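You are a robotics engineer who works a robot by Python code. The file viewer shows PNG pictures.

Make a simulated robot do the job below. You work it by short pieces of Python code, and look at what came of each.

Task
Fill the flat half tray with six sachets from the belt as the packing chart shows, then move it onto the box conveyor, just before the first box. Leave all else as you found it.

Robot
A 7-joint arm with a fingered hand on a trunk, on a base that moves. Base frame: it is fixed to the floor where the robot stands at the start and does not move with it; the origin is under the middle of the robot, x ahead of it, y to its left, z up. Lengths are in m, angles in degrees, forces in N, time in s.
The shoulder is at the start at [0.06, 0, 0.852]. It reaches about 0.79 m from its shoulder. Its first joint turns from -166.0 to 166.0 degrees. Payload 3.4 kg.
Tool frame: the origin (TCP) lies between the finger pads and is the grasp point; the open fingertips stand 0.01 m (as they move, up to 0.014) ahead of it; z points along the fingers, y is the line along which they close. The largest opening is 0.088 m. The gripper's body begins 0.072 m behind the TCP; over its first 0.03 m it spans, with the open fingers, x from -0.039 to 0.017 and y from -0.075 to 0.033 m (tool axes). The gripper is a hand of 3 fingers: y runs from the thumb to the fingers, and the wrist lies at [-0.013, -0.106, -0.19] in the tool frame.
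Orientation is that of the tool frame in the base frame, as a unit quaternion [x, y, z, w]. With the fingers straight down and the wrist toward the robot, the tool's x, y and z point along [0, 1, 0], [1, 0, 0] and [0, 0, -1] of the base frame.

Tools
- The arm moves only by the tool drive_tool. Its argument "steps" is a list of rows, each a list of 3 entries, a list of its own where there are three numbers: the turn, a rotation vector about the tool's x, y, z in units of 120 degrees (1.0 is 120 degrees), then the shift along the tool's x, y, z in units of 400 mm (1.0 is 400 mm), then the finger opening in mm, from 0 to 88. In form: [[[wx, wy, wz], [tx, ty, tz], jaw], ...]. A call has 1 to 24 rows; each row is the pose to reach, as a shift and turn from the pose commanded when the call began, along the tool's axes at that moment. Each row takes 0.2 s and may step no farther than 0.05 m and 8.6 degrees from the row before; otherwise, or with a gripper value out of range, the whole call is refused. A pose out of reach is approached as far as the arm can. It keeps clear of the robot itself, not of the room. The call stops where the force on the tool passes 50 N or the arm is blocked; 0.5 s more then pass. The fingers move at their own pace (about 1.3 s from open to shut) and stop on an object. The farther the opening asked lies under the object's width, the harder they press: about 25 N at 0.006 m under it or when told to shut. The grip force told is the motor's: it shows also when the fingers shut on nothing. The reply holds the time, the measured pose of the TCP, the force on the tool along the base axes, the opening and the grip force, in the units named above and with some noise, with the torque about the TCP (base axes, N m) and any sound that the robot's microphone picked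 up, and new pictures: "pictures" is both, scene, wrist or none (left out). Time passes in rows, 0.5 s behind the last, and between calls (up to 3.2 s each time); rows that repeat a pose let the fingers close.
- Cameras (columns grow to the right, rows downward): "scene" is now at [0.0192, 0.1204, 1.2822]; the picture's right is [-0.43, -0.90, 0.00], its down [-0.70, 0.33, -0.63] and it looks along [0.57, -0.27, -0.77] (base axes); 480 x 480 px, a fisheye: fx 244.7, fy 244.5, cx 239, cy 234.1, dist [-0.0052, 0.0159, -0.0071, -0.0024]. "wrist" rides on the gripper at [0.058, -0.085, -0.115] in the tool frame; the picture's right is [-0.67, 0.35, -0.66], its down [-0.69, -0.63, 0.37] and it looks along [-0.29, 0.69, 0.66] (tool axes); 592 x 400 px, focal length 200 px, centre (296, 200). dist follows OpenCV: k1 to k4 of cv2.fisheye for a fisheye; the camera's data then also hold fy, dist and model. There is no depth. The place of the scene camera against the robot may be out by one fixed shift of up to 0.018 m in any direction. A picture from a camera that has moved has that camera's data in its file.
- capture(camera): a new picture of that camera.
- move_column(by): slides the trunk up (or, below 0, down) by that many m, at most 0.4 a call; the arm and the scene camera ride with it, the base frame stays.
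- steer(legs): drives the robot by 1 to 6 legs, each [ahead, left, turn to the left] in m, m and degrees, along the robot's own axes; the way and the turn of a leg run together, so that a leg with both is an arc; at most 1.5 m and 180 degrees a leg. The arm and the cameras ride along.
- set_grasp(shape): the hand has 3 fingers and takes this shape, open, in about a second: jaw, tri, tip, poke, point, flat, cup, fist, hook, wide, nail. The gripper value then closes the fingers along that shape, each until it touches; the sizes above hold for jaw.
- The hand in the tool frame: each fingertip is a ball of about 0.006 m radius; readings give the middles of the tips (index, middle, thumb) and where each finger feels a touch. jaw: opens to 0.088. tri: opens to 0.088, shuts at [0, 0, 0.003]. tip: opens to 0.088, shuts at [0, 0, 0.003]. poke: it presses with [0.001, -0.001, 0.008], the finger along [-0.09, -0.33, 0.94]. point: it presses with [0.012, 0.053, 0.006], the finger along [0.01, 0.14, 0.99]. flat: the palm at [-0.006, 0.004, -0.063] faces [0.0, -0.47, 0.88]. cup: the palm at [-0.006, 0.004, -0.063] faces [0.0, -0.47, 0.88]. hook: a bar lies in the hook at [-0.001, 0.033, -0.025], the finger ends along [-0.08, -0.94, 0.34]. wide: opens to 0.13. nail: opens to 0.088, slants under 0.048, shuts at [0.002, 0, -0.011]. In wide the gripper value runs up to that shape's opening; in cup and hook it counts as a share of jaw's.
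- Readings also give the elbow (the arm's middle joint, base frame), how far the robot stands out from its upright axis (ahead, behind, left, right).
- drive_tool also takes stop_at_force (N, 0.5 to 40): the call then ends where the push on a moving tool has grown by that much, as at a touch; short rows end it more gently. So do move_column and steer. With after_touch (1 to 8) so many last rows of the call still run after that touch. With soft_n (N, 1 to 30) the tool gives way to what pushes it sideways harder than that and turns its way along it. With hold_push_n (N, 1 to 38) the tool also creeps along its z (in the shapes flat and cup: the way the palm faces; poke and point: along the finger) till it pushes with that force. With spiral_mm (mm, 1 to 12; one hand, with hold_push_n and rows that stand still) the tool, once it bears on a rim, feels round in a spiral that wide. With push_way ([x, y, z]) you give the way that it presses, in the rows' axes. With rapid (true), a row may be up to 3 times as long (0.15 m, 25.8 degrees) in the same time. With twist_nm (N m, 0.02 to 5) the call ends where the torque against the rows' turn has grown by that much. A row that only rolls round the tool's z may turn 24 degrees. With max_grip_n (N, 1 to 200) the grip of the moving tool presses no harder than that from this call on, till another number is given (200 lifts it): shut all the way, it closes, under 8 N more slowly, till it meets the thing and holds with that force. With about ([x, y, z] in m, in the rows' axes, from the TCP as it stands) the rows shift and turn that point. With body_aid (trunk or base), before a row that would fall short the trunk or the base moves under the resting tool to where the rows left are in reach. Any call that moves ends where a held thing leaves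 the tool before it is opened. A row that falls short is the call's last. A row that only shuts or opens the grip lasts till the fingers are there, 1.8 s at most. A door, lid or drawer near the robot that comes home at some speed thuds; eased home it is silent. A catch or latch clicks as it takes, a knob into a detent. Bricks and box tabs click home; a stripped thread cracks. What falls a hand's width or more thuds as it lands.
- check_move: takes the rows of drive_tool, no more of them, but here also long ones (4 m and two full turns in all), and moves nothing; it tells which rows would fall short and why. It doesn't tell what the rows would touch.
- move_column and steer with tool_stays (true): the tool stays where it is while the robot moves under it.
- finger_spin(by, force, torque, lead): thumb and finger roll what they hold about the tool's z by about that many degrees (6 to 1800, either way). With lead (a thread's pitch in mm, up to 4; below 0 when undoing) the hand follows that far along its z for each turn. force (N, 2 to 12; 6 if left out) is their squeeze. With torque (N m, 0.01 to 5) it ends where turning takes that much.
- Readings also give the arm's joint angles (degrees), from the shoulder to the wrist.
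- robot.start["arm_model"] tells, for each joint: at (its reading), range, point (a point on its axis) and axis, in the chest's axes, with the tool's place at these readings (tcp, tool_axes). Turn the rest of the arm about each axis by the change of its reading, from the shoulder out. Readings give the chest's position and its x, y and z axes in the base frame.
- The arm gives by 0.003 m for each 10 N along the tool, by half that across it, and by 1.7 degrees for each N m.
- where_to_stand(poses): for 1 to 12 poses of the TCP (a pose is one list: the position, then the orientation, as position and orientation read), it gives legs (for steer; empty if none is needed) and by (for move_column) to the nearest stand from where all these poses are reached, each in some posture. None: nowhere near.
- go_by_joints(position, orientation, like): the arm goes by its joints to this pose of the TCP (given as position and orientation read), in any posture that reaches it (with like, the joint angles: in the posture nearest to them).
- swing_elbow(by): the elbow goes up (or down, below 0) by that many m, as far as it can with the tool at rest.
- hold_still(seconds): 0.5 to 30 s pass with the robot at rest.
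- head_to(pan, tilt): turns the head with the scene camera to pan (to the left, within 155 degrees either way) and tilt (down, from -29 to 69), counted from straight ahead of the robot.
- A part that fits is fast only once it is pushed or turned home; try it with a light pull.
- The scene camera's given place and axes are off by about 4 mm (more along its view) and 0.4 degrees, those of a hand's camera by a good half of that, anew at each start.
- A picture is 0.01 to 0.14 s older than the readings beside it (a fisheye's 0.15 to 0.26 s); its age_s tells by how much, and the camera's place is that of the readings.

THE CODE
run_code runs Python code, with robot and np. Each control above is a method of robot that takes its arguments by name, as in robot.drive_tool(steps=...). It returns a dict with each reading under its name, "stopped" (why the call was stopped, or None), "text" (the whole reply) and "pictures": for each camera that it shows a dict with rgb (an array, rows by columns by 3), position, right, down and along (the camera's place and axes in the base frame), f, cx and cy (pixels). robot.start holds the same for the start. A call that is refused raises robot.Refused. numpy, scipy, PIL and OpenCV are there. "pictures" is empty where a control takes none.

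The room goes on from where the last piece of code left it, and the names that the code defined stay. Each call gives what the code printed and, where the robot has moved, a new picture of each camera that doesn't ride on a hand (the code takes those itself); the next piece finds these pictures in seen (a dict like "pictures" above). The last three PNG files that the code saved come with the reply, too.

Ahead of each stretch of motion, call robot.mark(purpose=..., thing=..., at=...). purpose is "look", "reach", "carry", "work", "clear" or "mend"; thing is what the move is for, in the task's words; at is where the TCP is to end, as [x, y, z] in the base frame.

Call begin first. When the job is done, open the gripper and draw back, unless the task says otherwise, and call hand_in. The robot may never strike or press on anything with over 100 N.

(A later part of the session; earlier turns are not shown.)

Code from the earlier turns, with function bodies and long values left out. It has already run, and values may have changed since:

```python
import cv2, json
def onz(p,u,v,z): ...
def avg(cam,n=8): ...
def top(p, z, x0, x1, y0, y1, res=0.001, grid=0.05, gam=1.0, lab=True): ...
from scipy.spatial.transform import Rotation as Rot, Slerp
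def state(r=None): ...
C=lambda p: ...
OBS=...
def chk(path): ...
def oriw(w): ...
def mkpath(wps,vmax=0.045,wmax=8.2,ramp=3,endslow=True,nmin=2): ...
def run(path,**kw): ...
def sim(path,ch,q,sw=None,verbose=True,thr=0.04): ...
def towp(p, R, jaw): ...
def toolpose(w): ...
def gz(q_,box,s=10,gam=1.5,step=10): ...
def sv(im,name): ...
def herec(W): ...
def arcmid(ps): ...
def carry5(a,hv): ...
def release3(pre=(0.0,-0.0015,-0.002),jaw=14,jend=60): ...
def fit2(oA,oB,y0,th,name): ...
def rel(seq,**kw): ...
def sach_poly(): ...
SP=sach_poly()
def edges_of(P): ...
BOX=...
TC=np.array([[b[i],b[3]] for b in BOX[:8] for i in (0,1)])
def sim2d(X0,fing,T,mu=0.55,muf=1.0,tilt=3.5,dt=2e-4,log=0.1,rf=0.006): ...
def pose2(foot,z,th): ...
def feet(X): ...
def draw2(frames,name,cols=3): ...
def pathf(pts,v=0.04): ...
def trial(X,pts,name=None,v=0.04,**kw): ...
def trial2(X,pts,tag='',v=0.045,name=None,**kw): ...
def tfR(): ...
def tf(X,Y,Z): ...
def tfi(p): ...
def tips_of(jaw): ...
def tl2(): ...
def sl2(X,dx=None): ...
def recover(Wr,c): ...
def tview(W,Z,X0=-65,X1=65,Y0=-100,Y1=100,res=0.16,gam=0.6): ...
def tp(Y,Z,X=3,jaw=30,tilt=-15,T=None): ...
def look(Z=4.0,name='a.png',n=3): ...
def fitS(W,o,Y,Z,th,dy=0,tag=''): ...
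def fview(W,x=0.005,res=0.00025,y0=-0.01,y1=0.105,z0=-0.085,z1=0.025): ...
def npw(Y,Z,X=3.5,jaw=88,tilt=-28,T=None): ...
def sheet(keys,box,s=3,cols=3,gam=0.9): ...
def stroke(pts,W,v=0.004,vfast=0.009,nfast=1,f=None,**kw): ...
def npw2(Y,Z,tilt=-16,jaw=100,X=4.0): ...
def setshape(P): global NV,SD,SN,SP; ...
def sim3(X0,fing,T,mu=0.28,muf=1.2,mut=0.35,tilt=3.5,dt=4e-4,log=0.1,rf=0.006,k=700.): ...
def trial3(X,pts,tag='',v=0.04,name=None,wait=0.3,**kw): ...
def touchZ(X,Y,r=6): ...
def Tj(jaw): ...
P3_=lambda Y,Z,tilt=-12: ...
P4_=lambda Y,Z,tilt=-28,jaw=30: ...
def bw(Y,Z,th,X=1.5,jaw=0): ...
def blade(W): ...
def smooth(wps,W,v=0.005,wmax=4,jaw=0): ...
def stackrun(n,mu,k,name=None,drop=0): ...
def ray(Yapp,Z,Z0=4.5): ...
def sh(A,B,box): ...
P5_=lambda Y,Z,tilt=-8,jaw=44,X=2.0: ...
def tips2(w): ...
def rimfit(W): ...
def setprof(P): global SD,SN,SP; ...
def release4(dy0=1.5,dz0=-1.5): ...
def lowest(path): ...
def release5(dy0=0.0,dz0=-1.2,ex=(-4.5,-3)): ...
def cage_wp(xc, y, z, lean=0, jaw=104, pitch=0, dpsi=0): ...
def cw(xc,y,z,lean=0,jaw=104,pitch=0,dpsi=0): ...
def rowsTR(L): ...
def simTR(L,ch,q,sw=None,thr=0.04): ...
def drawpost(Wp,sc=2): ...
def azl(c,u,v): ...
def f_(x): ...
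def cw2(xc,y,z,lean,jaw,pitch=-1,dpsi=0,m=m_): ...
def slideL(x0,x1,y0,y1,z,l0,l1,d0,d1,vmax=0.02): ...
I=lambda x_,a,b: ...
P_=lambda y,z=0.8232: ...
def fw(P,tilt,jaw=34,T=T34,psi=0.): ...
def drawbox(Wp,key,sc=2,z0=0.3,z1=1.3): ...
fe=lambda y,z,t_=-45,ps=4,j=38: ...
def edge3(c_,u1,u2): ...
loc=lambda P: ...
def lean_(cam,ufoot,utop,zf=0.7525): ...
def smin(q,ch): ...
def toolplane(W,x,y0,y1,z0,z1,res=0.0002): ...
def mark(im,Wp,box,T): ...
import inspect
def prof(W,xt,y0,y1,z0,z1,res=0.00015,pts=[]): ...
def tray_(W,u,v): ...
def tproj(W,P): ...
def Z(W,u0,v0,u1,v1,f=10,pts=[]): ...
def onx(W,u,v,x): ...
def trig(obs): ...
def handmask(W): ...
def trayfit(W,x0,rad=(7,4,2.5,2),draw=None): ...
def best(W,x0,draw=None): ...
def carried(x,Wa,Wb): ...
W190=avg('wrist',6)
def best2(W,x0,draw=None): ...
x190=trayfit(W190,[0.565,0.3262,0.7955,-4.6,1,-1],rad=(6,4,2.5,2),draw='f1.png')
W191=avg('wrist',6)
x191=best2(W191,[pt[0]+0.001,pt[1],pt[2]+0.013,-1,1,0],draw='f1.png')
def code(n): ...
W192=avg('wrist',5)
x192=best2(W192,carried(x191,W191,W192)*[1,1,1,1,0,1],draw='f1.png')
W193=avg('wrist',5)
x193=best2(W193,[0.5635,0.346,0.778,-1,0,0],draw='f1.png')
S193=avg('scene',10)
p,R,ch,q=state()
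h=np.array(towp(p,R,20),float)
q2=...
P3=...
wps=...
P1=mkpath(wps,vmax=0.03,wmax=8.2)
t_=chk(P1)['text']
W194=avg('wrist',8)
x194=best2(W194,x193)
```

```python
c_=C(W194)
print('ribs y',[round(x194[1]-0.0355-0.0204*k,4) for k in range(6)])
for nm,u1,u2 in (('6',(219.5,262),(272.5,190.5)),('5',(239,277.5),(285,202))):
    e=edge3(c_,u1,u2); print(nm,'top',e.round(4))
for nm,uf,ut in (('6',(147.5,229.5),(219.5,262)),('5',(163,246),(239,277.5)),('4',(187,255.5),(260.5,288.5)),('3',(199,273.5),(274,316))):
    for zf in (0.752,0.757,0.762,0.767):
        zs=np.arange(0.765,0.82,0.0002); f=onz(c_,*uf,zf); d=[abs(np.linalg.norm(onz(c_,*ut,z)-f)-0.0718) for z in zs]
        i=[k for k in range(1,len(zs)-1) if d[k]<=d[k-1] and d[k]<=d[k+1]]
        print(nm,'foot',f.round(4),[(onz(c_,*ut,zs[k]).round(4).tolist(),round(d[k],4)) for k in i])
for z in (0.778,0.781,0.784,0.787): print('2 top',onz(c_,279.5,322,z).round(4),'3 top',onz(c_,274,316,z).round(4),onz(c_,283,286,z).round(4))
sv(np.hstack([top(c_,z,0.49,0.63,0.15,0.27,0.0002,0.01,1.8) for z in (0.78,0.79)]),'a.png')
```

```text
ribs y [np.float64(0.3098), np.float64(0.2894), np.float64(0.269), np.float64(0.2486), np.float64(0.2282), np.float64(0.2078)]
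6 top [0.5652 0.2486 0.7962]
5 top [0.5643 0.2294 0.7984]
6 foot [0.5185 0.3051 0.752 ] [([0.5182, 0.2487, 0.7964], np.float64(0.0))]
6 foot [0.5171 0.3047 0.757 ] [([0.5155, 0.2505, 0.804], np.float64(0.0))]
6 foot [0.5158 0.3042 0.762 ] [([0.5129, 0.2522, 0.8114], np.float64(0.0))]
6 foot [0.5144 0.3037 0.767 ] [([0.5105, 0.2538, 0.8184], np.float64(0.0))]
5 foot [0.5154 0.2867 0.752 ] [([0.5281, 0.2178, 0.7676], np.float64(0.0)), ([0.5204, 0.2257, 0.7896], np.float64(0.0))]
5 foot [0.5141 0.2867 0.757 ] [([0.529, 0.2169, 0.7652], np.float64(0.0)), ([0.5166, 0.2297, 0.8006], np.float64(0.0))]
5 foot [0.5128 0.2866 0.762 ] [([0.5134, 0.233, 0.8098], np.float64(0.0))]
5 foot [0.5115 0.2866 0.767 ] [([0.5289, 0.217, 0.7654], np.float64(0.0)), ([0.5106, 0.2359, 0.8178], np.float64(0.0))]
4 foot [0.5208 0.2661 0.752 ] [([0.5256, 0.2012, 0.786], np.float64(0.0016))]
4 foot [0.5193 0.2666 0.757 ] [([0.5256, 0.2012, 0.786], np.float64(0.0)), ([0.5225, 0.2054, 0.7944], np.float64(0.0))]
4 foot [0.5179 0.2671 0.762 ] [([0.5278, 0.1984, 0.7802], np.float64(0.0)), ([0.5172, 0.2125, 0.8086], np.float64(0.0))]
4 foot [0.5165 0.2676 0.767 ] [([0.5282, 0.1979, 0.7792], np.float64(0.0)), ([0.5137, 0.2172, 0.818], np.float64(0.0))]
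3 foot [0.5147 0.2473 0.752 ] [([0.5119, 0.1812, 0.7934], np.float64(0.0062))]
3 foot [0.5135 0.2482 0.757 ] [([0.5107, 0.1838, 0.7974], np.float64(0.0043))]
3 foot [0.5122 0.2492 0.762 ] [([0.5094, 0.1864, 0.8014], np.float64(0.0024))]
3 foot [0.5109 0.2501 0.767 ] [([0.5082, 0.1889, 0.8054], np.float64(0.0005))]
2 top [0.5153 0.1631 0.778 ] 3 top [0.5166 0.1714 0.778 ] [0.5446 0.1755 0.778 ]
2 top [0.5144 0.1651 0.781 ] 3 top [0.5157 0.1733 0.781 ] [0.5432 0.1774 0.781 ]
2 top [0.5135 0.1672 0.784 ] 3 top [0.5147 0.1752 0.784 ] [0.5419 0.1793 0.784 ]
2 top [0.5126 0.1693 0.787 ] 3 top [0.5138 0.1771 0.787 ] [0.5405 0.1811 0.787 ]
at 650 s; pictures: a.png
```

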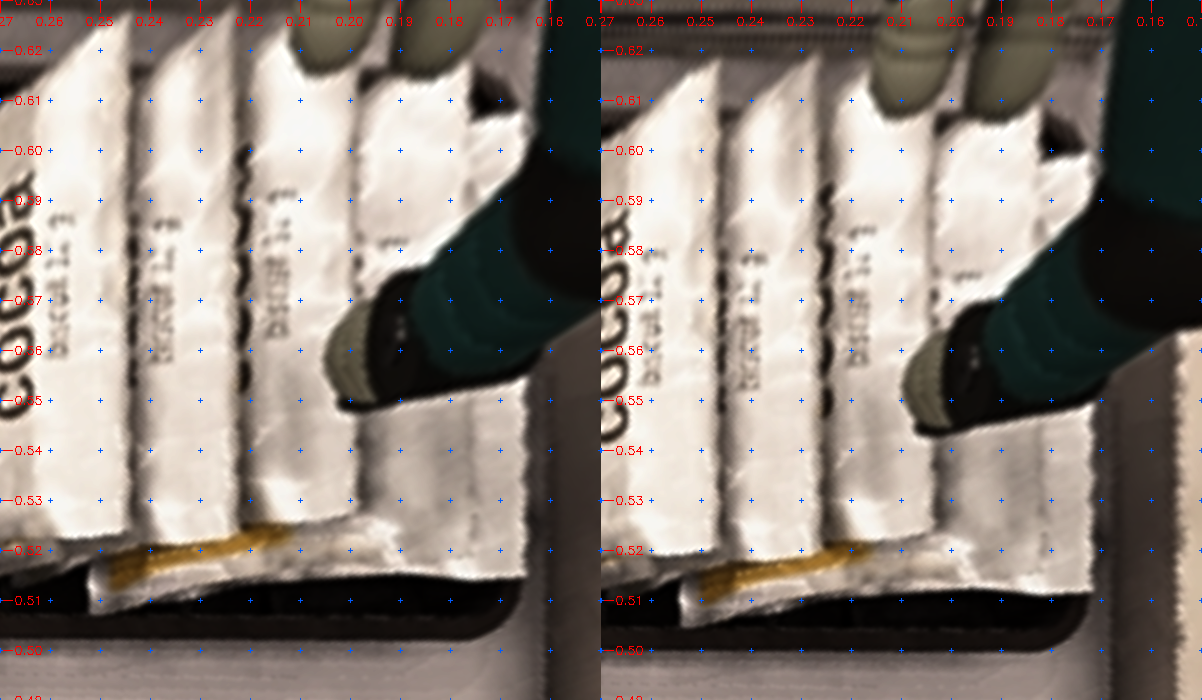

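```python
p,R,ch,q=state(); h=np.array(towp(p,R,34),float); h=np.array([*p,0,0,34,0.])
P2=mkpath([h,[0.549,0.175,0.837,-45,-4,34,0],[0.546,0.135,0.822,-90,-10,34,0]],vmax=0.03,wmax=8.2); q2=sim(P2,ch,q,thr=0.03); t_=chk(P2)['text']; assert 'every row' in t_
r=run(P2)
W195=avg('wrist',8)
sv(cv2.resize(W195['rgb'],None,fx=2,fy=2,interpolation=cv2.INTER_CUBIC),'w195.png')
print(herec(W195),C(W195)['position'],r['fingertips'])
sv(top(C(W195),0.756,0.47,0.65,0.0,0.29,0.00025,0.01,1.0),'t1.png')
```

```text
rows 14 bad 0 qend [-43.  43. -43.  76.   1.  73.  97.] qmin [-53.  20. -43.  76. -18.  24.  28.] qmax [-39.  43. -22. 103.   1.  73.  97.] maxstep [4. 3. 4. 4. 3. 5. 9.] elbow [0.23 0.2  1.1 ]
  near: {'stack': (0.012, 'thumb')}
check: every row is in reach
fingertips at the last pose, as now bent (base frame): [[0.551, 0.113, 0.814], [0.537, 0.114, 0.814], [0.546, 0.158, 0.823]]
t 653.1 pos [0.5464, 0.1359, 0.8216] q [0.996, -0.002, -0.003, -0.089] F [-0.1, -1.2, 0.4] w 0.0314 gf 0.0 stopped None
   joints [-42.3, 43.1, -42.1, 75.9, 0.9, 73.7, 97.5] elbow [0.2296, 0.1958, 1.0952] chest [0.0085, 0.0814, 0.9232] base [0.0087, 0.0798, 0.1]
   >> joints allow a turn about the tool's z of: [40.0, -80.0]
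(array([  0.5464,   0.1359,   0.8216, -90.    , -10.    ,  34.    ,   0.    ]), array([ 0.001 ,  0.0002, -0.0007])) [0.6071 0.2017 0.9532] [[0.0046, 0.0233, 0.0042], [-0.0091, 0.0221, 0.0041], [-0.0005, -0.0233, 0.0023]]
at 653 s; pictures: scene, w195.png, t1.png
```

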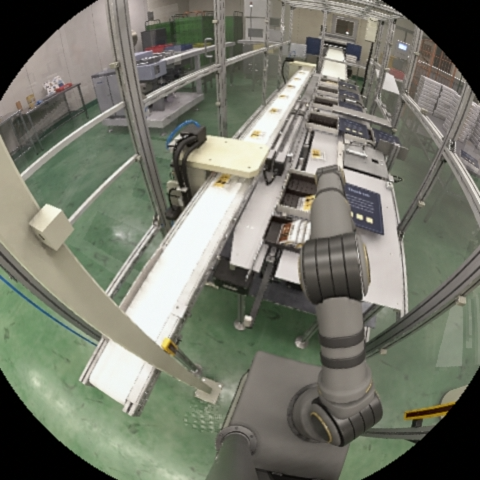

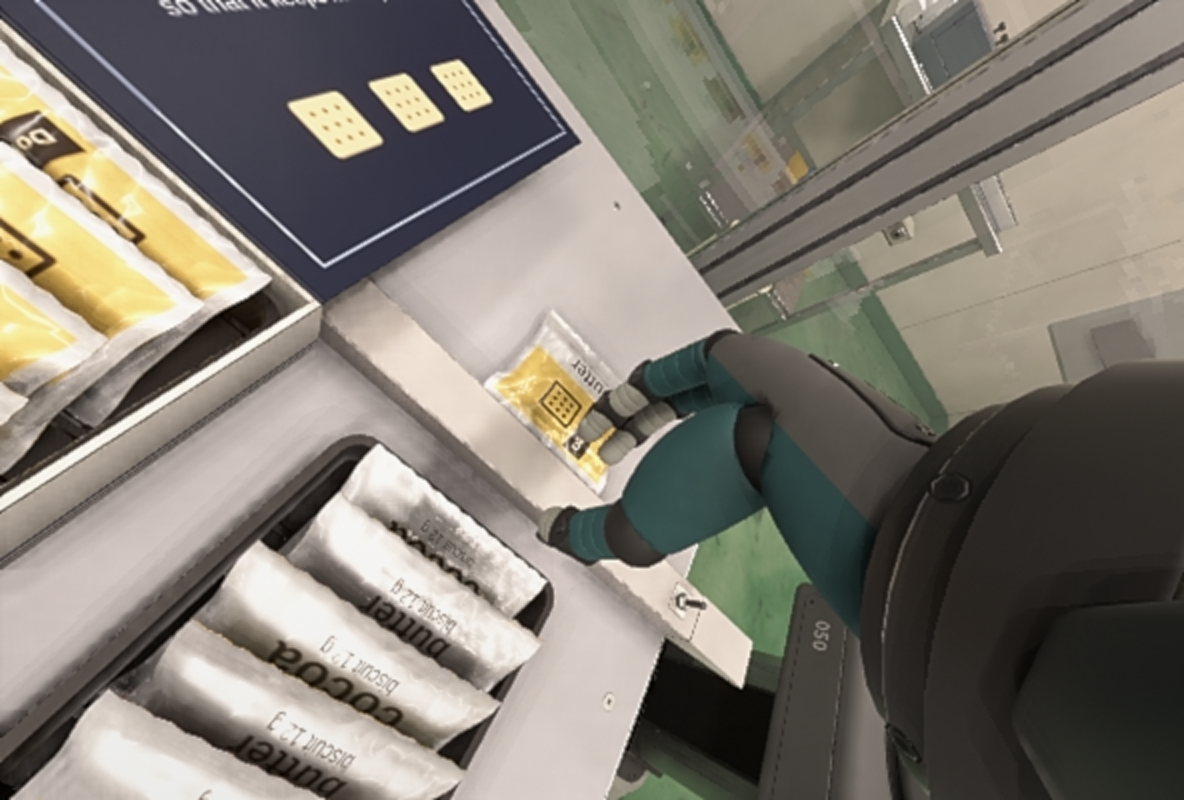

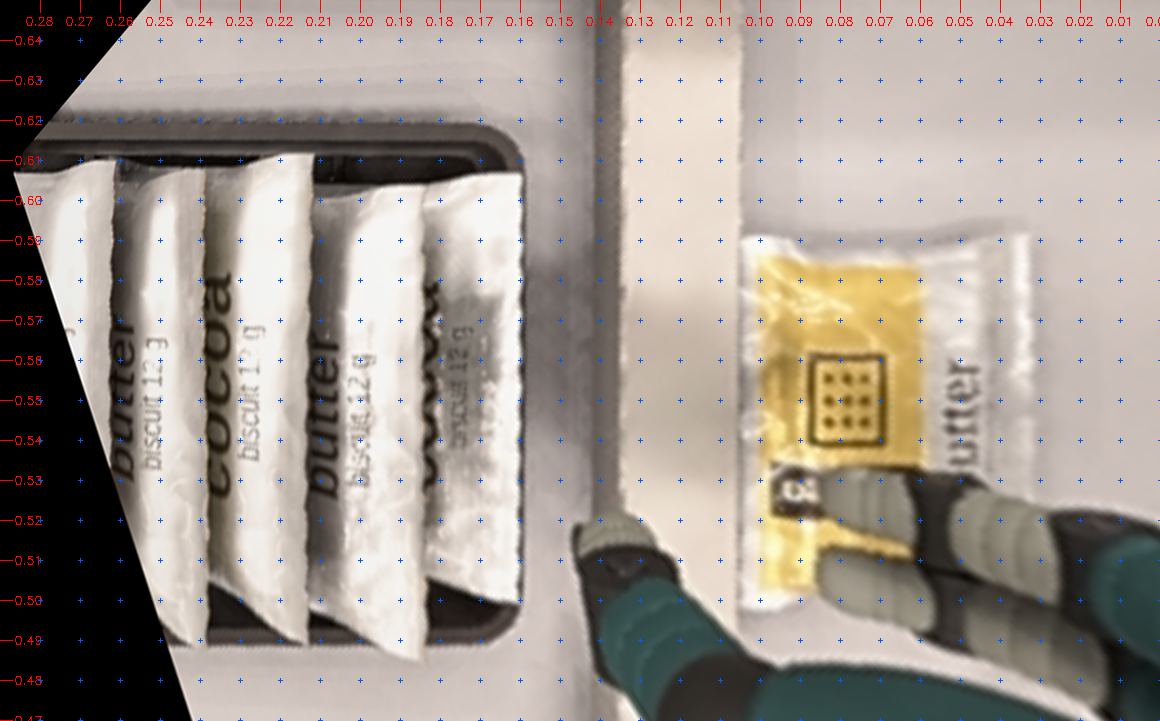

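```python
def intray(W,x):
    Rm=Rot.from_euler('ZXY',x[3:],degrees=True).as_matrix(); c=dict(C(W))
    c['position']=Rm.T@(np.array(c['position'])-x[:3])
    for k in ('right','down','along'): c[k]=Rm.T@np.array(c[k])
    return c
c192,c193,c194,c191,c190=intray(W192,x192),intray(W193,x193),intray(W194,x194),intray(W191,x191),intray(W190,x190)
sv(np.vstack([np.hstack([Z(W192,20,290,170,400,6),Z(W193,20,290,170,400,6)]),np.hstack([Z(W191,20,290,170,400,6),Z(W190,20,290,170,400,6)])]),'a.png')
sv(gz(W195,(20,200,290,400),5,0.6),'b.png')
```

```text
at 653 s; pictures: a.png, b.png
```

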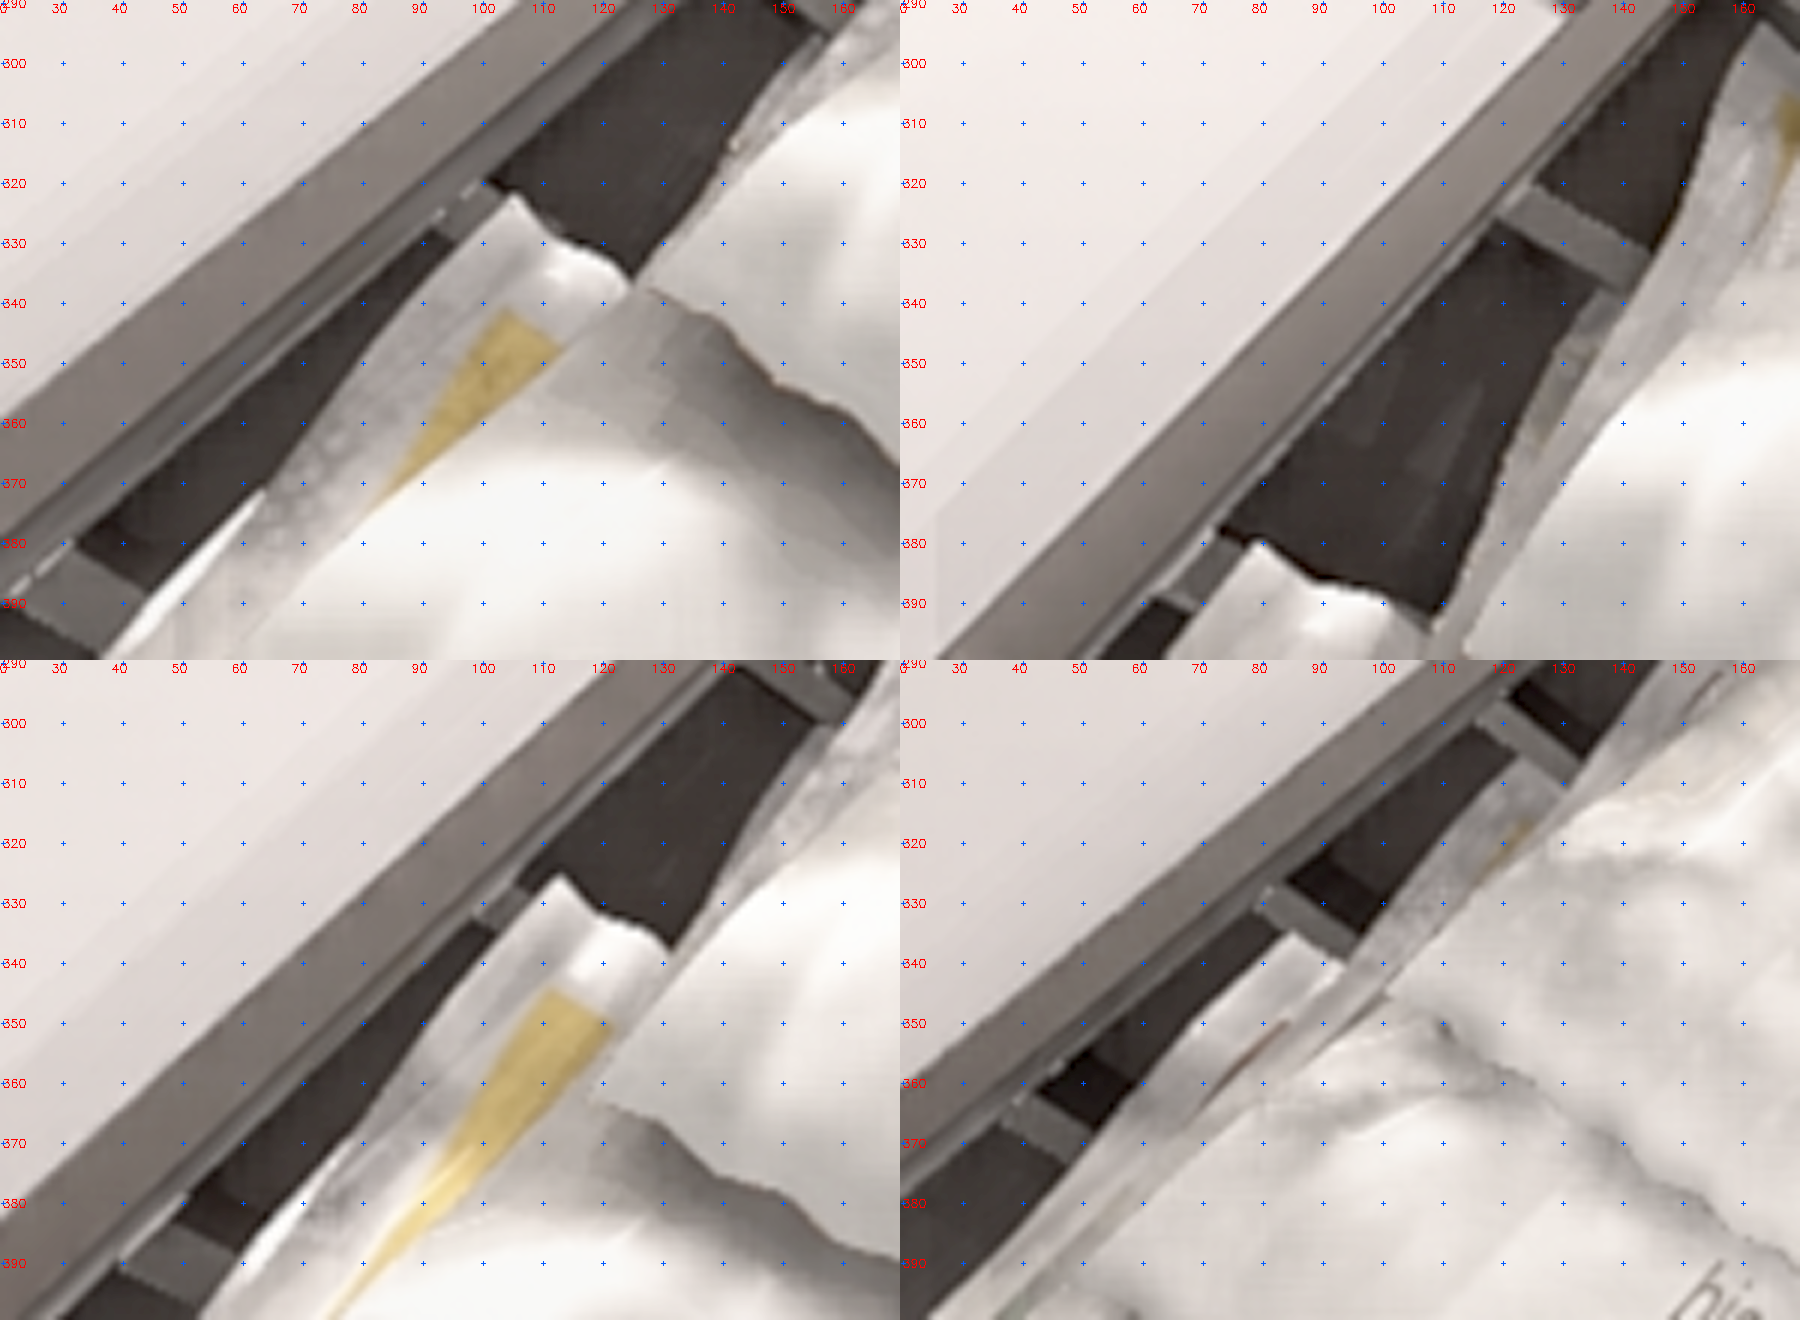

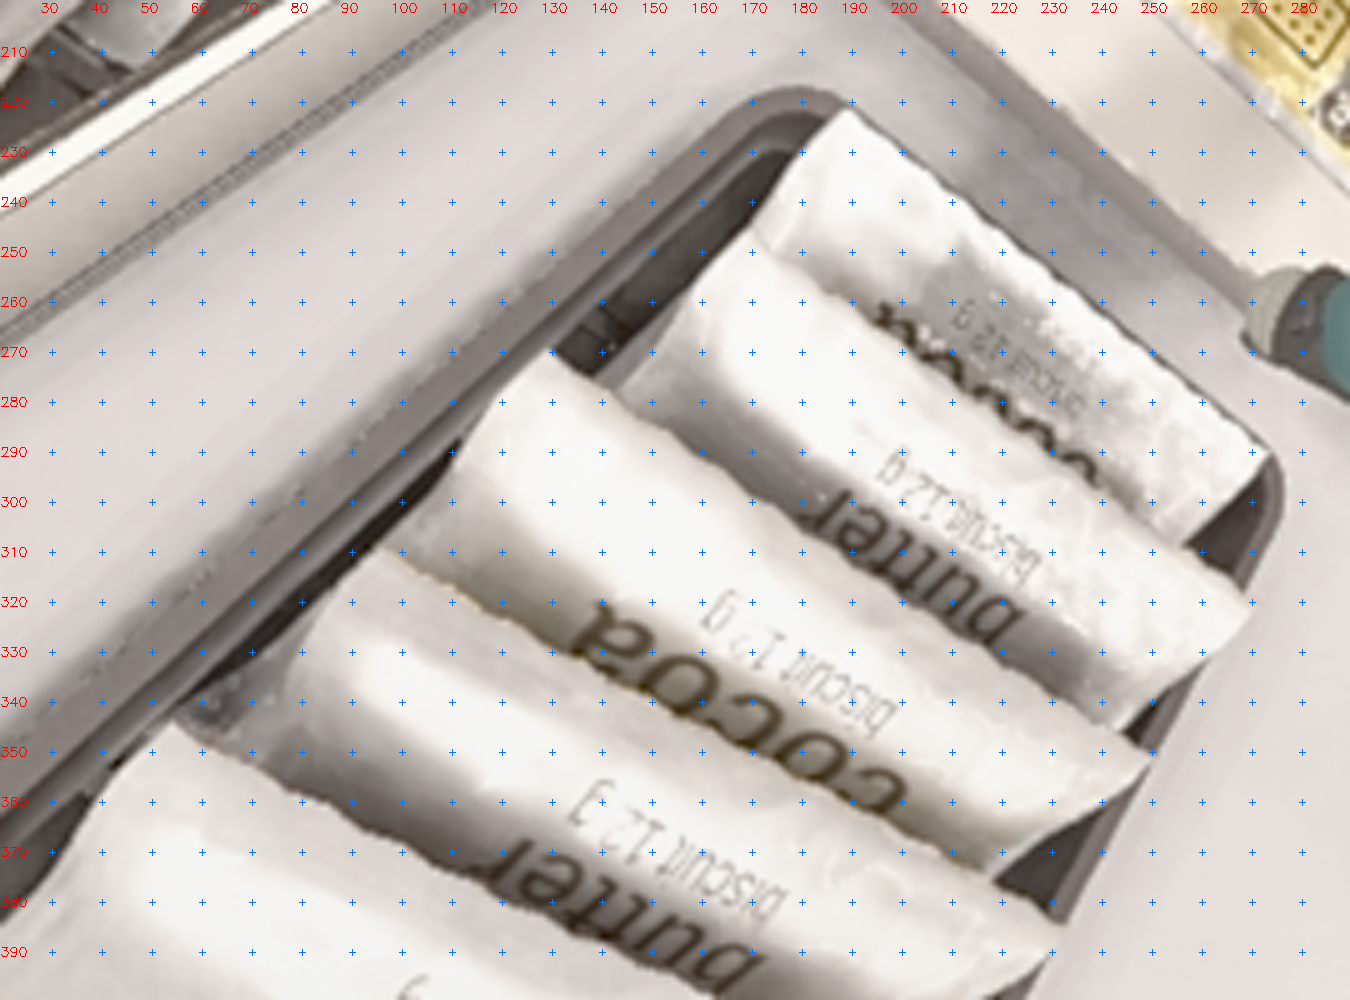

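```python
np.set_printoptions(suppress=True)
def rel(X): return (np.array(X)*1e3+[0,176,28]).round(1)   # y from the -y wall's inner top edge, z above the plate
X,e=trig([(c192,105,322),(c193,79,380),(c194,199,273.5),(c191,112.5,325.5)]); print('#3 foot',rel(X),e)
X,e=trig([(c192,63,371),(c191,79,367),(c194,211,281)]); print('#2 foot',rel(X),e)
for z in (-0.026,-0.023,-0.020,-0.017):
    print(z+0.028,'#2 foot ray',rel(onz(c192,63,371,z)),'rib2',rel(onz(c192,32,379,z)),rel(onz(c192,23,389,z)),'rib3',rel(onz(c192,100,320,z)),rel(onz(c192,92,328,z)),'rib3 (193)',rel(onz(c193,73,379,z)),rel(onz(c193,64,388.5,z)),'rib4',rel(onz(c193,125,320.5,z)),rel(onz(c193,119,326,z)), '#4 foot',rel(onz(c193,135,337,z)))
X,e=trig([(c193,135,337),(c194,187,255.5)]); print('#4 foot',rel(X),e)
c5=C(W195)
for nm,u1,u2 in (('2',(189.5,221.5),(273.5,290)),('3',(170.5,247),(269,318.5)),('4',(129,269.5),(250,351)),('5',(94,309),(233,385))):
    zs=np.arange(0.77,0.82,0.0002); d=[abs(np.linalg.norm(onz(c5,*u1,z)-onz(c5,*u2,z))-0.0939) for z in zs]; z=zs[int(np.argmin(d))]
    print(nm,onz(c5,*u1,z).round(4),onz(c5,*u2,z).round(4))
print(BOX,TC)
```

```text
#3 foot [-48.5  78.8   8.5] [array([ 1.7, -0.6]), array([ 2.7, -2.6]), array([-0.7,  0.6]), array([-2.7,  3.4])]
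#2 foot [-44.9  62.4  -2. ] [array([ 4.1, -2.7]), array([-0.2,  1.5]), array([0. , 1.1])]
0.0020000000000000018 #2 foot ray [-45.5  61.8   2. ] rib2 [-50.8  56.9   2. ] [-50.3  54.3   2. ] rib3 [-50.5  78.    2. ] [-50.2  74.8   2. ] rib3 (193) [-49.9  77.5   2. ] [-50.   74.6   2. ] rib4 [-50.3  99.    2. ] [-50.6  96.4   2. ] #4 foot [-41.9  95.9   2. ]
0.005000000000000001 #2 foot ray [-45.7  62.2   5. ] rib2 [-50.9  57.4   5. ] [-50.4  54.8   5. ] rib3 [-50.6  78.    5. ] [-50.3  74.9   5. ] rib3 (193) [-50.2  77.6   5. ] [-50.2  74.8   5. ] rib4 [-50.6  98.6   5. ] [-50.9  96.1   5. ] #4 foot [-42.3  95.6   5. ]
0.008 #2 foot ray [-45.9  62.6   8. ] rib2 [-51.   57.9   8. ] [-50.5  55.4   8. ] rib3 [-50.7  78.    8. ] [-50.4  75.    8. ] rib3 (193) [-50.4  77.6   8. ] [-50.5  74.9   8. ] rib4 [-50.8  98.2   8. ] [-51.1  95.7   8. ] #4 foot [-42.7  95.3   8. ]
0.011 #2 foot ray [-46.1  63.   11. ] rib2 [-51.   58.4  11. ] [-50.5  56.   11. ] rib3 [-50.8  78.   11. ] [-50.5  75.1  11. ] rib3 (193) [-50.6  77.7  11. ] [-50.7  75.   11. ] rib4 [-51.   97.8  11. ] [-51.3  95.3  11. ] #4 foot [-43.1  94.9  11. ]
#4 foot [-41.5  96.2   3.8] [array([ 2.2, -0.4]), array([-0.2,  0.9])]
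2 [0.6062 0.1648 0.78  ] [0.5123 0.1653 0.78  ]
3 [0.603  0.1874 0.7912] [0.5091 0.1868 0.7912]
4 [0.6105 0.2094 0.8018] [0.5166 0.2105 0.8018]
5 [0.6082 0.231  0.7994] [0.5143 0.2303 0.7994]
[[-0.0525 -0.0495 -0.02    0.0045]
 [-0.0321 -0.0291 -0.02    0.0045]
 [-0.0117 -0.0087 -0.02    0.0045]
 [ 0.0087  0.0117 -0.02    0.0045]
 [ 0.0291  0.0321 -0.02    0.0045]
 [ 0.0495  0.0525 -0.02    0.0045]
 [-0.092  -0.0875 -0.02    0.026 ]
 [ 0.0865  0.12   -0.02    0.026 ]
 [-0.3     0.3    -0.05    0.    ]] [[-0.0525  0.0045]
 [-0.0495  0.0045]
 [-0.0321  0.0045]
 [-0.0291  0.0045]
 [-0.0117  0.0045]
 [-0.0087  0.0045]
 [ 0.0087  0.0045]
 [ 0.0117  0.0045]
 [ 0.0291  0.0045]
 [ 0.0321  0.0045]
 [ 0.0495  0.0045]
 [ 0.0525  0.0045]
 [-0.092   0.026 ]
 [-0.0875  0.026 ]
 [ 0.0865  0.026 ]
 [ 0.12    0.026 ]]
at 653 s; pictures: none, as the robot has not moved
```

```python
import time
def ends(X): return [((round((x[0]+0.036*np.cos(x[2]))*1e3+87.5,1),round((x[1]+0.036*np.sin(x[2]))*1e3+2,1)),(round((x[0]-0.036*np.cos(x[2]))*1e3+87.5,1),round((x[1]-0.036*np.sin(x[2]))*1e3+2,1))) for x in X]
def pe_(X): return [tuple((float(a),float(b)) for a,b in e) for e in ends(X)]
X0=np.array([pose2(-25,4.5,21),pose2(-8.7,8,30),pose2(7.5,1,44),pose2(27.9,1,41.5),pose2(48.3,1,39.5)])
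t0=time.time(); XS={}
for mu in (0.28,0.45):
    o,ty=sim3(X0,lambda t:(0.,0.2),0.8,mu=mu,tilt=0,k=700,dt=3e-4); XS[mu]=o[-1][1]; print(mu,pe_(o[-1][1]),round(time.time()-t0,1))
draw2([o[0],o[3],o[-1]],'a.png')
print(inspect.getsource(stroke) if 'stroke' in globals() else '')
```

```text
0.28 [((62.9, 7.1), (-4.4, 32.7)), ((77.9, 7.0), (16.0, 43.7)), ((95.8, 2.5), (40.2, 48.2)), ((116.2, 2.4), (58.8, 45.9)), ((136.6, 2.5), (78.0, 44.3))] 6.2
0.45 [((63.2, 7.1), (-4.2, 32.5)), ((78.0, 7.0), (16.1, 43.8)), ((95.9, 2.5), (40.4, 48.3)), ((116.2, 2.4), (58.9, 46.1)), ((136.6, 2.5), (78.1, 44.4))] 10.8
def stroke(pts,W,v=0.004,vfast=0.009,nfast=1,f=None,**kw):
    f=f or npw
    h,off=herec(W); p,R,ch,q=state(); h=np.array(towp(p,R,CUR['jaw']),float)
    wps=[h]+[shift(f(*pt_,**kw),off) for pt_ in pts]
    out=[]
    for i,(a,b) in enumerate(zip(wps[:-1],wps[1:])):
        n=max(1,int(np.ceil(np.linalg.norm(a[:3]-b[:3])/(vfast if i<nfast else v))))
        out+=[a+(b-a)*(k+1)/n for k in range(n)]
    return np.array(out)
at 653 s; pictures: a.png
```

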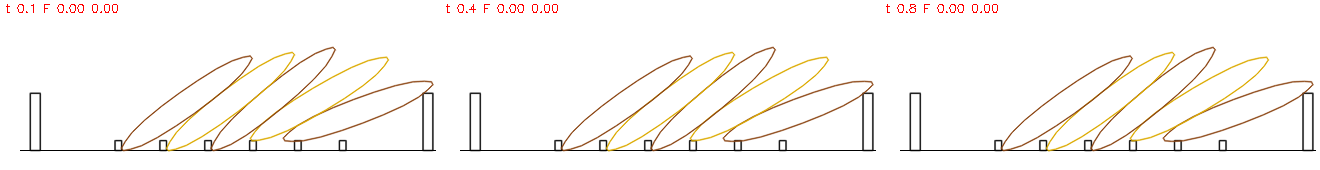

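```python
def YZ(Y,Z): return np.array([(Y-87.5)*1e-3,(Z-2)*1e-3])
def ballZ(X,i,Y,rf=6.):
    x=X[i]; Rm=np.array([[np.cos(x[2]),-np.sin(x[2])],[np.sin(x[2]),np.cos(x[2])]]); P=SP@Rm.T+x[:2]; E=np.roll(P,-1,0)-P
    for Z_ in np.arange(75,0,-0.05):
        fp=YZ(Y,Z_); t_=np.clip(((fp-P)*E).sum(-1)/(E*E).sum(-1),0,1)
        if np.linalg.norm(P+t_[:,None]*E-fp,axis=1).min()<rf*1e-3: return Z_
def polyf(pts,v=0.02):
    P=np.array([YZ(*p_) for p_ in pts]); s=np.r_[0,np.cumsum(np.linalg.norm(np.diff(P,axis=0),axis=1))]/v
    return (lambda t:(np.interp(t,s,P[:,0]),np.interp(t,s,P[:,1]))),s[-1]
Xs=XS[0.28]; Z0=ballZ(Xs,0,10); print(Z0,[round(ballZ(Xs,1,Y),1) if ballZ(Xs,1,Y) else None for Y in (10,11,12)])
t0=time.time()
for muf,d in ((1.2,2.5),(1.0,2.5),(0.8,2.5),(1.0,4.5)):
    f,T=polyf([(10,Z0+0.5),(8.5,Z0-d),(-6,Z0-d+6.0),(-6,Z0+12)],0.03)
    o,ty=sim3(Xs,f,T+0.15,mu=0.28,muf=muf,mut=50,tilt=0,k=700,dt=4e-4)
    print(muf,d,'Fmax',np.round(max(np.linalg.norm(a[3]) for a in o),2),pe_(o[-1][1])[:3],round(time.time()-t0))
    if muf==1.0 and d==2.5: draw2(o,'a.png')
```

```text
38.20000000000209 [np.float64(45.2), np.float64(47.1), np.float64(48.4)]
1.2 2.5 Fmax 1.17 [((61.8, 7.1), (-5.2, 33.4)), ((77.2, 7.0), (15.1, 43.5)), ((95.9, 2.5), (39.6, 47.4))] 5
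1.0 2.5 Fmax 1.14 [((61.9, 7.1), (-5.1, 33.3)), ((77.3, 7.0), (15.2, 43.5)), ((95.8, 2.5), (39.6, 47.5))] 9
0.8 2.5 Fmax 1.11 [((62.2, 7.1), (-5.0, 33.2)), ((77.5, 7.0), (15.4, 43.5)), ((95.9, 2.5), (39.8, 47.6))] 14
1.0 4.5 Fmax 1.97 [((62.3, 7.1), (-4.8, 33.1)), ((77.5, 7.0), (15.4, 43.6)), ((95.9, 2.5), (39.8, 47.7))] 19
at 653 s; pictures: a.png
```

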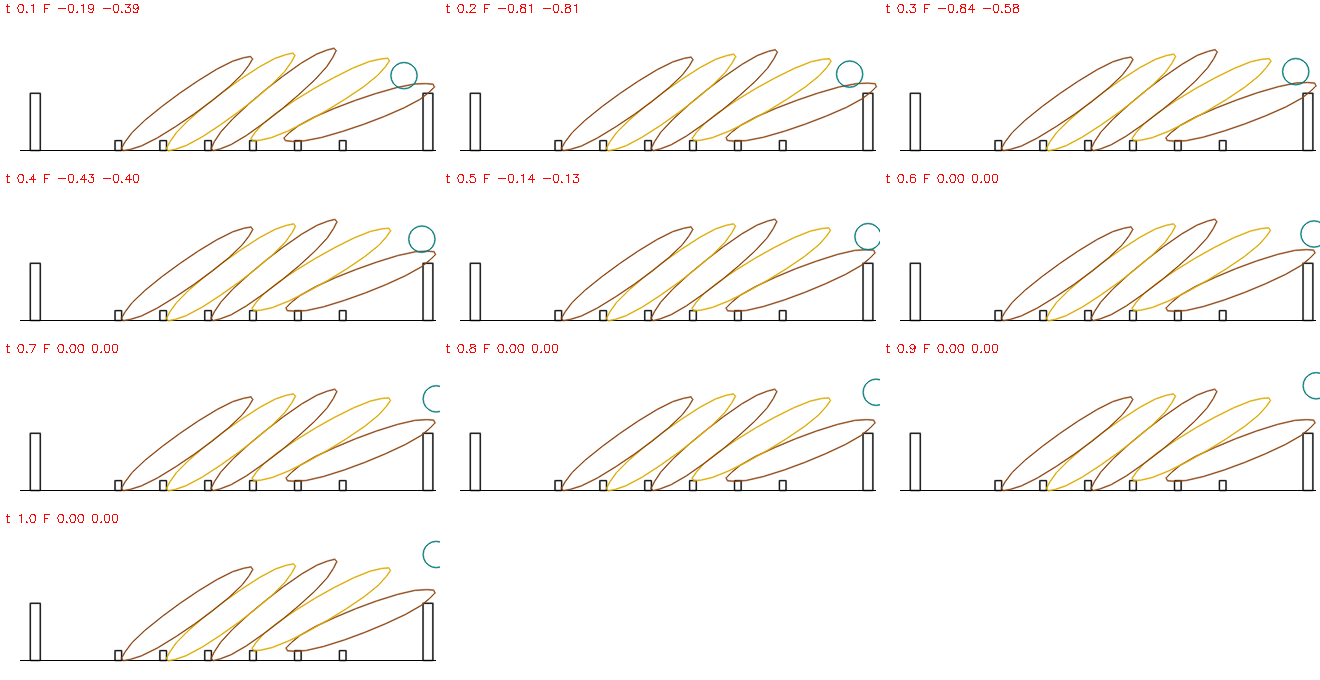

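```python
s=inspect.getsource(sim3).replace('def sim3(','def sim4(').replace('def law(d,vn,vt,s,mu_):','def law(d,vn,vt,s,mu_,k=k):').replace('s4,muf)','s4,muf,1200.)').replace('s2,mu)','s2,mu,KR)')
s=s.replace('BOX','BOX4').replace('TC','TC4')
BOX4=BOX.copy(); BOX4[6,3]=0.012; TC4=np.delete(TC,12,0); KR=450.
exec(s)
o,_=sim4(Xs,lambda t:(0.,0.2),0.3,mu=0.28,tilt=0,k=700,dt=4e-4); X4=o[-1][1]; print(pe_(X4))
Z0=ballZ(X4,0,12); print(Z0)
t0=time.time()
for mu,muf,d in ((0.28,1.2,3),(0.28,1.0,3),(0.28,0.8,3),(0.28,1.0,5),(0.4,1.0,4),(0.4,1.3,4)):
    f,T=polyf([(12,Z0+0.5),(11,Z0-d),(-3,Z0-d+4.5),(-4,Z0+12)],0.03)
    o,ty=sim4(X4,f,T+0.2,mu=mu,muf=muf,mut=50,tilt=0,k=700,dt=4e-4)
    print(mu,muf,d,'Fmax',np.round(max(np.linalg.norm(a[3]) for a in o),2),pe_(o[-1][1])[:3],round(time.time()-t0))
    if muf==1.0 and d==5: draw2(o,'a.png')
```

```text
[((62.9, 7.0), (-4.4, 32.6)), ((77.9, 7.0), (15.9, 43.5)), ((95.8, 2.5), (40.1, 48.1)), ((116.2, 2.4), (58.8, 45.8)), ((136.6, 2.5), (78.0, 44.3))]
37.70000000000212
0.28 1.2 3 Fmax 1.93 [((42.8, 6.1), (-17.4, 45.6)), ((73.9, 3.0), (11.0, 38.0)), ((95.6, 2.5), (33.4, 38.7))] 6
0.28 1.0 3 Fmax 1.32 [((61.8, 7.0), (-5.2, 33.3)), ((77.1, 7.0), (14.9, 43.4)), ((95.9, 2.5), (39.4, 47.2))] 14
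0.28 0.8 3 Fmax 1.23 [((61.9, 7.0), (-5.1, 33.2)), ((77.2, 7.0), (15.0, 43.4)), ((95.9, 2.5), (39.5, 47.3))] 21
0.28 1.0 5 Fmax 0.5 [((62.4, 8.2), (-8.8, 18.8)), ((77.6, 7.0), (13.6, 40.2)), ((95.8, 2.8), (38.5, 46.4))] 27
0.4 1.0 4 Fmax 0.58 [((62.9, 8.3), (-8.4, 18.8)), ((77.9, 7.0), (14.1, 40.5)), ((95.8, 2.7), (39.0, 46.9))] 32
0.4 1.3 4 Fmax 0.58 [((62.9, 8.3), (-8.3, 18.8)), ((77.9, 7.0), (14.1, 40.5)), ((95.8, 2.7), (39.0, 46.9))] 39
at 653 s; pictures: a.png
```

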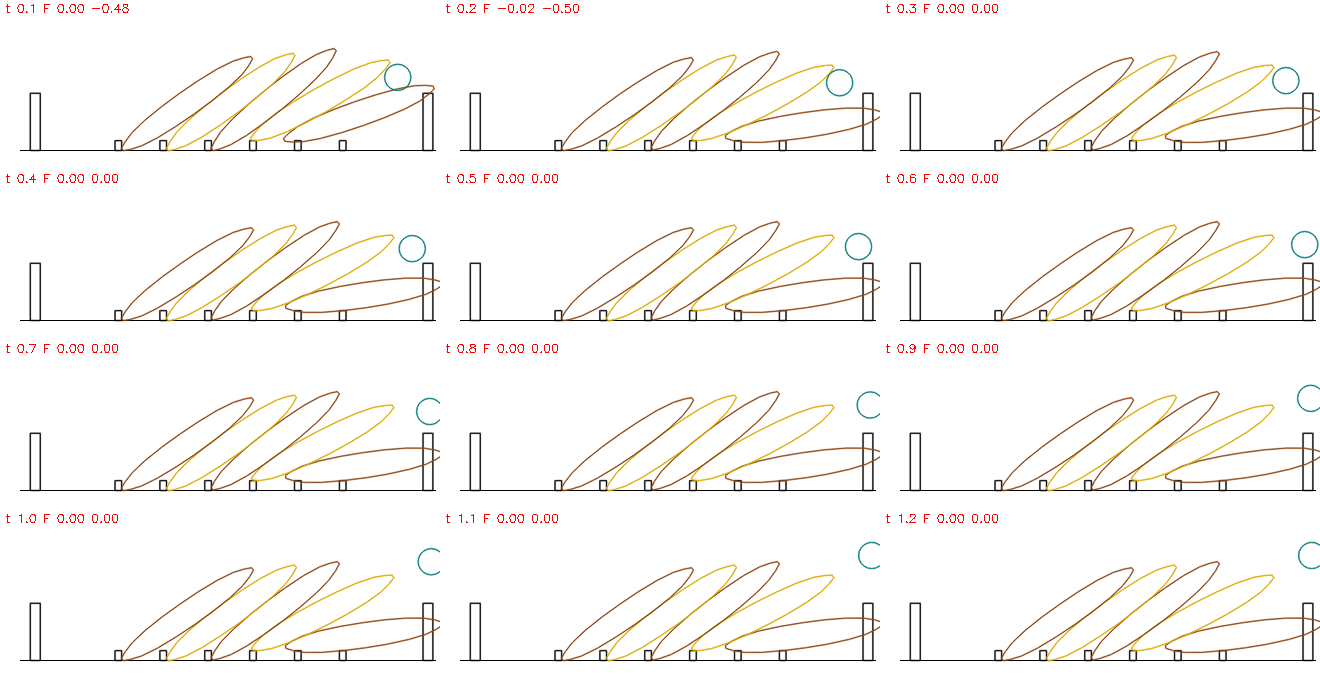

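```python
p,R,ch,q=state(); hh,off=herec(W195); print(off)
T70=Tj(70); print(T70)
def fw2(P,tilt,jaw,T,off,psi=0.):
    w=np.array([0,0,0,-90,tilt,jaw,psi],float); w[:3]=np.array(P)+off-oriw(w)@(0.5*(T[0]+T[1])); return w
h=np.array([*p,-90,-10,34,0.])
wps=[h,fw2([0.555,0.150,0.810],-22,58,Tj(58),off),fw2([0.5592,0.171,0.801],-29,70,T70,off),fw2([0.5592,0.176,0.7945],-30,70,T70,off)]
path=mkpath(wps,vmax=0.014,wmax=4.5,ramp=2); qe=sim(path,ch,q,thr=0.03); t_=chk(path)['text']; assert 'every row' in t_
robot.mark(purpose='mend',thing='cocoa sachet (#2), back behind its rib',at=[float(a) for a in fw2([0.5592,0.145,0.789],-30,70,T70,off)[:3]])
r=run(path)
W196=avg('wrist',8); pt,Rt=toolpose(W196); print(r['fingertips']); print('tips',np.round([pt+Rt@t_ for t_ in np.array(r['fingertips'])],4),C(W196)['position'])
sv(gz(W196,(170,130,400,360),5,0.9),'a.png')
sv(top(C(W196),0.778,0.49,0.64,0.10,0.30,0.0002,0.01,0.8),'t1.png')
```

```text
[ 0.001   0.0002 -0.0007]
[[ 0.0055  0.0401  0.0027]
 [-0.009   0.0409  0.0034]
 [-0.0001 -0.0419  0.0013]]
 rows 7 bad 0 qend [-35.  43. -33.  70.  16.  74.  94.] qmin [-42.  43. -42.  69.   1.  74.  94.] qmax [-35.  43. -33.  76.  16.  75.  98.] maxstep [1. 0. 2. 2. 3. 1. 1.] elbow [0.24 0.18 1.09]
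  near: {'rail': (0.029, 'tip'), 'tray': (0.009, 'tip'), 'stack': (-0.006, 'tip')}
check: every row is in reach
fingertips at the last pose, as now bent (base frame): [[0.566, 0.191, 0.802], [0.552, 0.192, 0.802], [0.561, 0.231, 0.825]]
t 655.1 pos [0.5627, 0.2099, 0.816] q [0.966, -0.002, 0.002, -0.258] F [0.2, 0.4, -0.4] w 0.0701 gf 0.0 stopped None
   joints [-35.2, 43.3, -33.2, 69.9, 15.7, 73.6, 94.9] elbow [0.244, 0.1792, 1.0918] chest [0.0085, 0.0814, 0.9232] base [0.0087, 0.0798, 0.1]
   >> joints allow a turn about the tool's z of: [40.0, -70.0]
[[0.0049, 0.0414, 0.0028], [-0.0099, 0.0405, 0.0034], [-0.0008, -0.0422, 0.0028]]
tips [[0.5659 0.1746 0.7942]
 [0.5511 0.1757 0.7941]
 [0.5604 0.2471 0.8359]] [0.6218 0.2272 0.9632]
at 655 s; pictures: scene, a.png, t1.png
```

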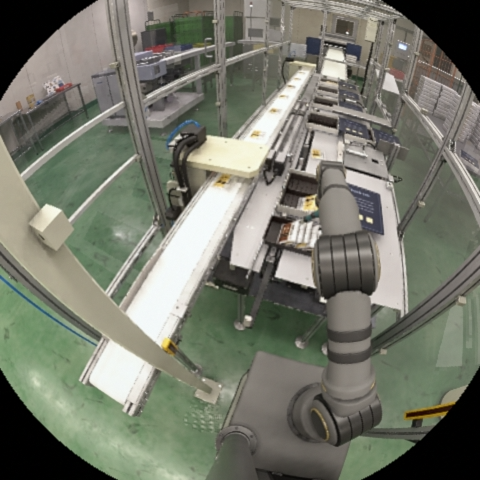

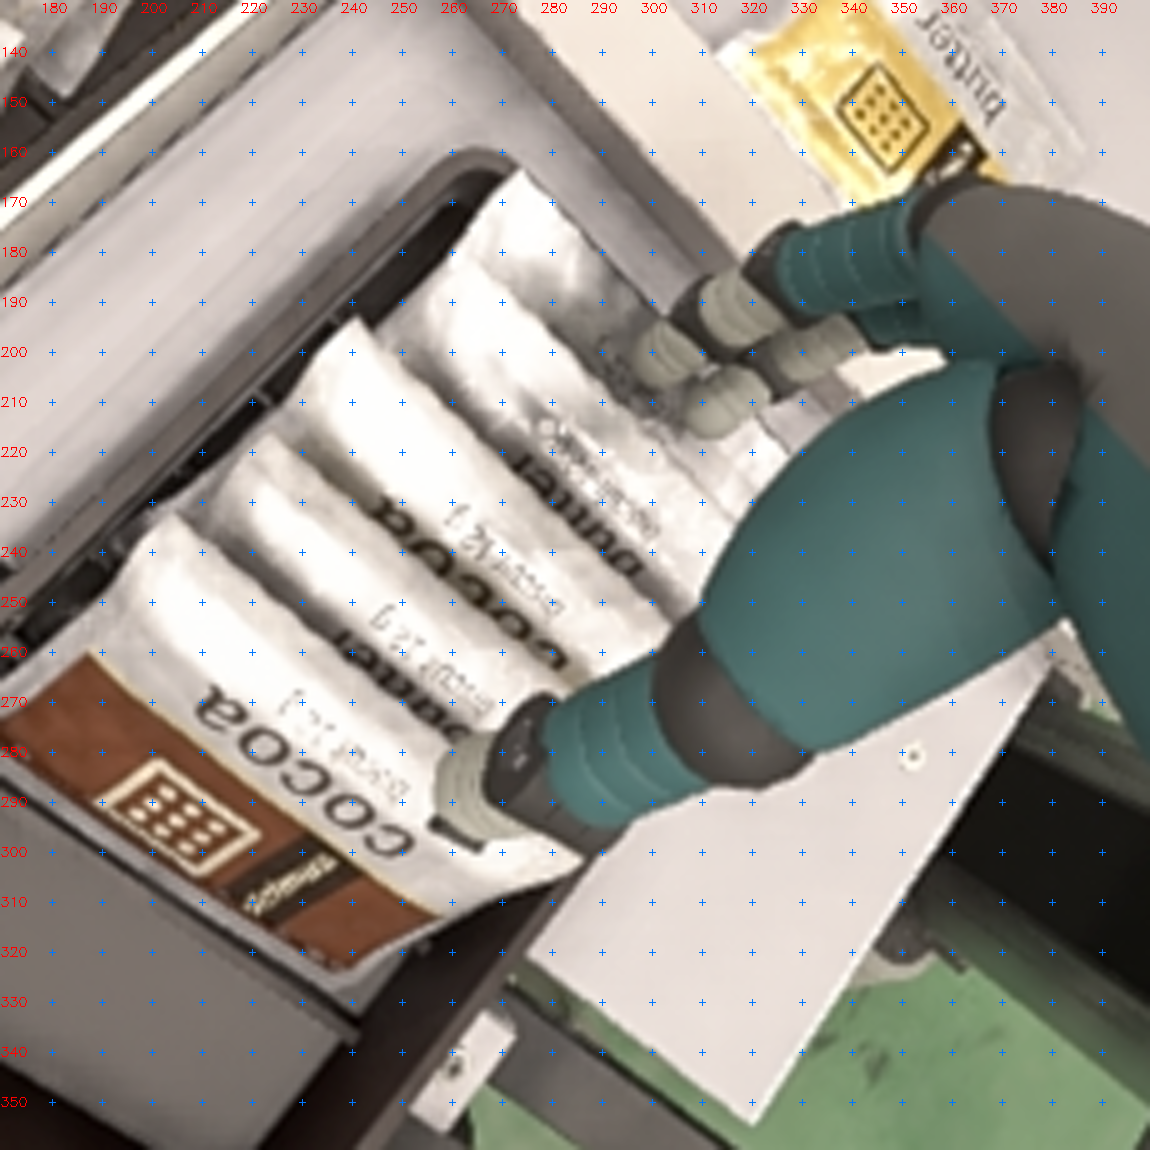

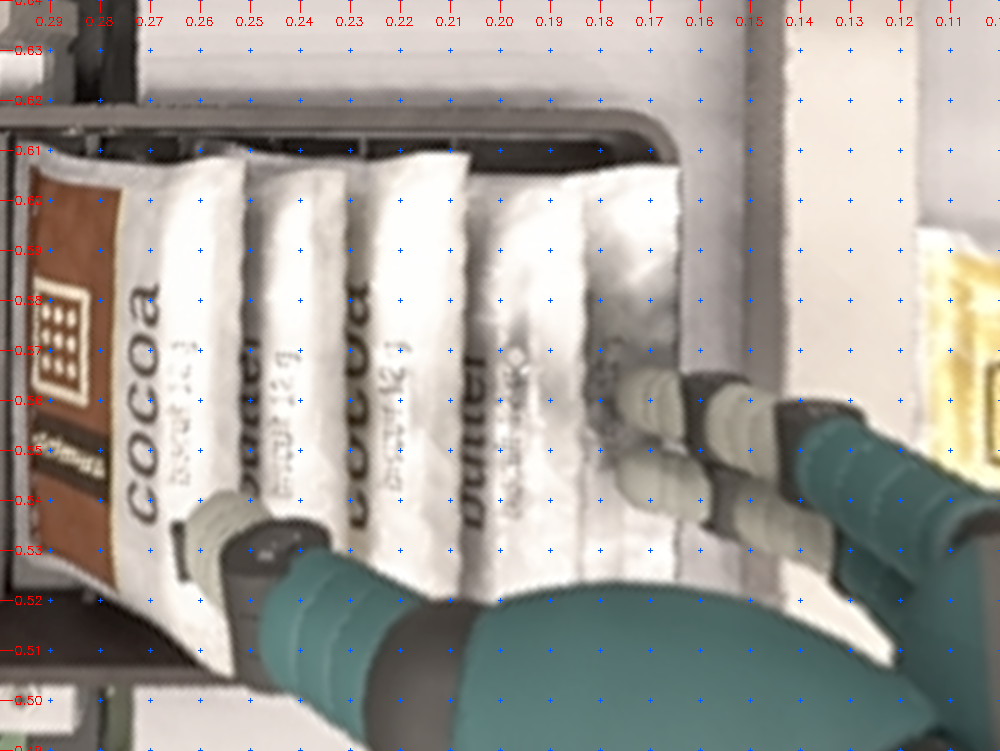

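```python
r0=robot.hold_still(seconds=1.5); F0=np.array(r0['mean force']); print('base',F0)
p,R,ch,q=state(); h=np.array(towp(p,R,70),float)
path=[h+[0,dy*1e-3,dz*1e-3,0,0,0,0] for dy,dz in ((2.2,-2.2),(4.0,-4.6),(5.0,-6.6),(5.2,-8.0))]
r=run(path)
r1=robot.hold_still(seconds=1.0); print('F',np.array(r1['mean force'])-F0,r1.get('touch'))
W197=avg('wrist',8); pt,Rt=toolpose(W197); TF70=np.array(r['fingertips']); print('tips',np.round([pt+Rt@t_ for t_ in TF70],4))
sv(np.vstack([top(C(W),0.779,0.50,0.63,0.14,0.27,0.0002,0.01,1.2) for W in (W196,W197)]),'t1.png')
sv(gz(W197,(230,140,350,250),9,1.0),'a.png')
```

```text
base [ 0.19 -0.15 -0.16]
t 657.9 pos [0.5606, 0.2145, 0.8086] q [0.966, -0.002, 0.001, -0.258] F [0.2, -0.1, 0.3] w 0.0701 gf 0.0 stopped None
   joints [-36.5, 44.3, -34.7, 70.2, 17.2, 73.1, 94.7] elbow [0.2436, 0.1847, 1.0874] chest [0.0093, 0.0804, 0.9217] base [0.0087, 0.0798, 0.1]
   >> joints allow a turn about the tool's z of: [40.0, -70.0]
F [-0.28  0.28  0.08] None
tips [[0.5647 0.1796 0.7863]
 [0.55   0.1808 0.7861]
 [0.5592 0.2521 0.828 ]]
at 660 s; pictures: scene, t1.png, a.png
```

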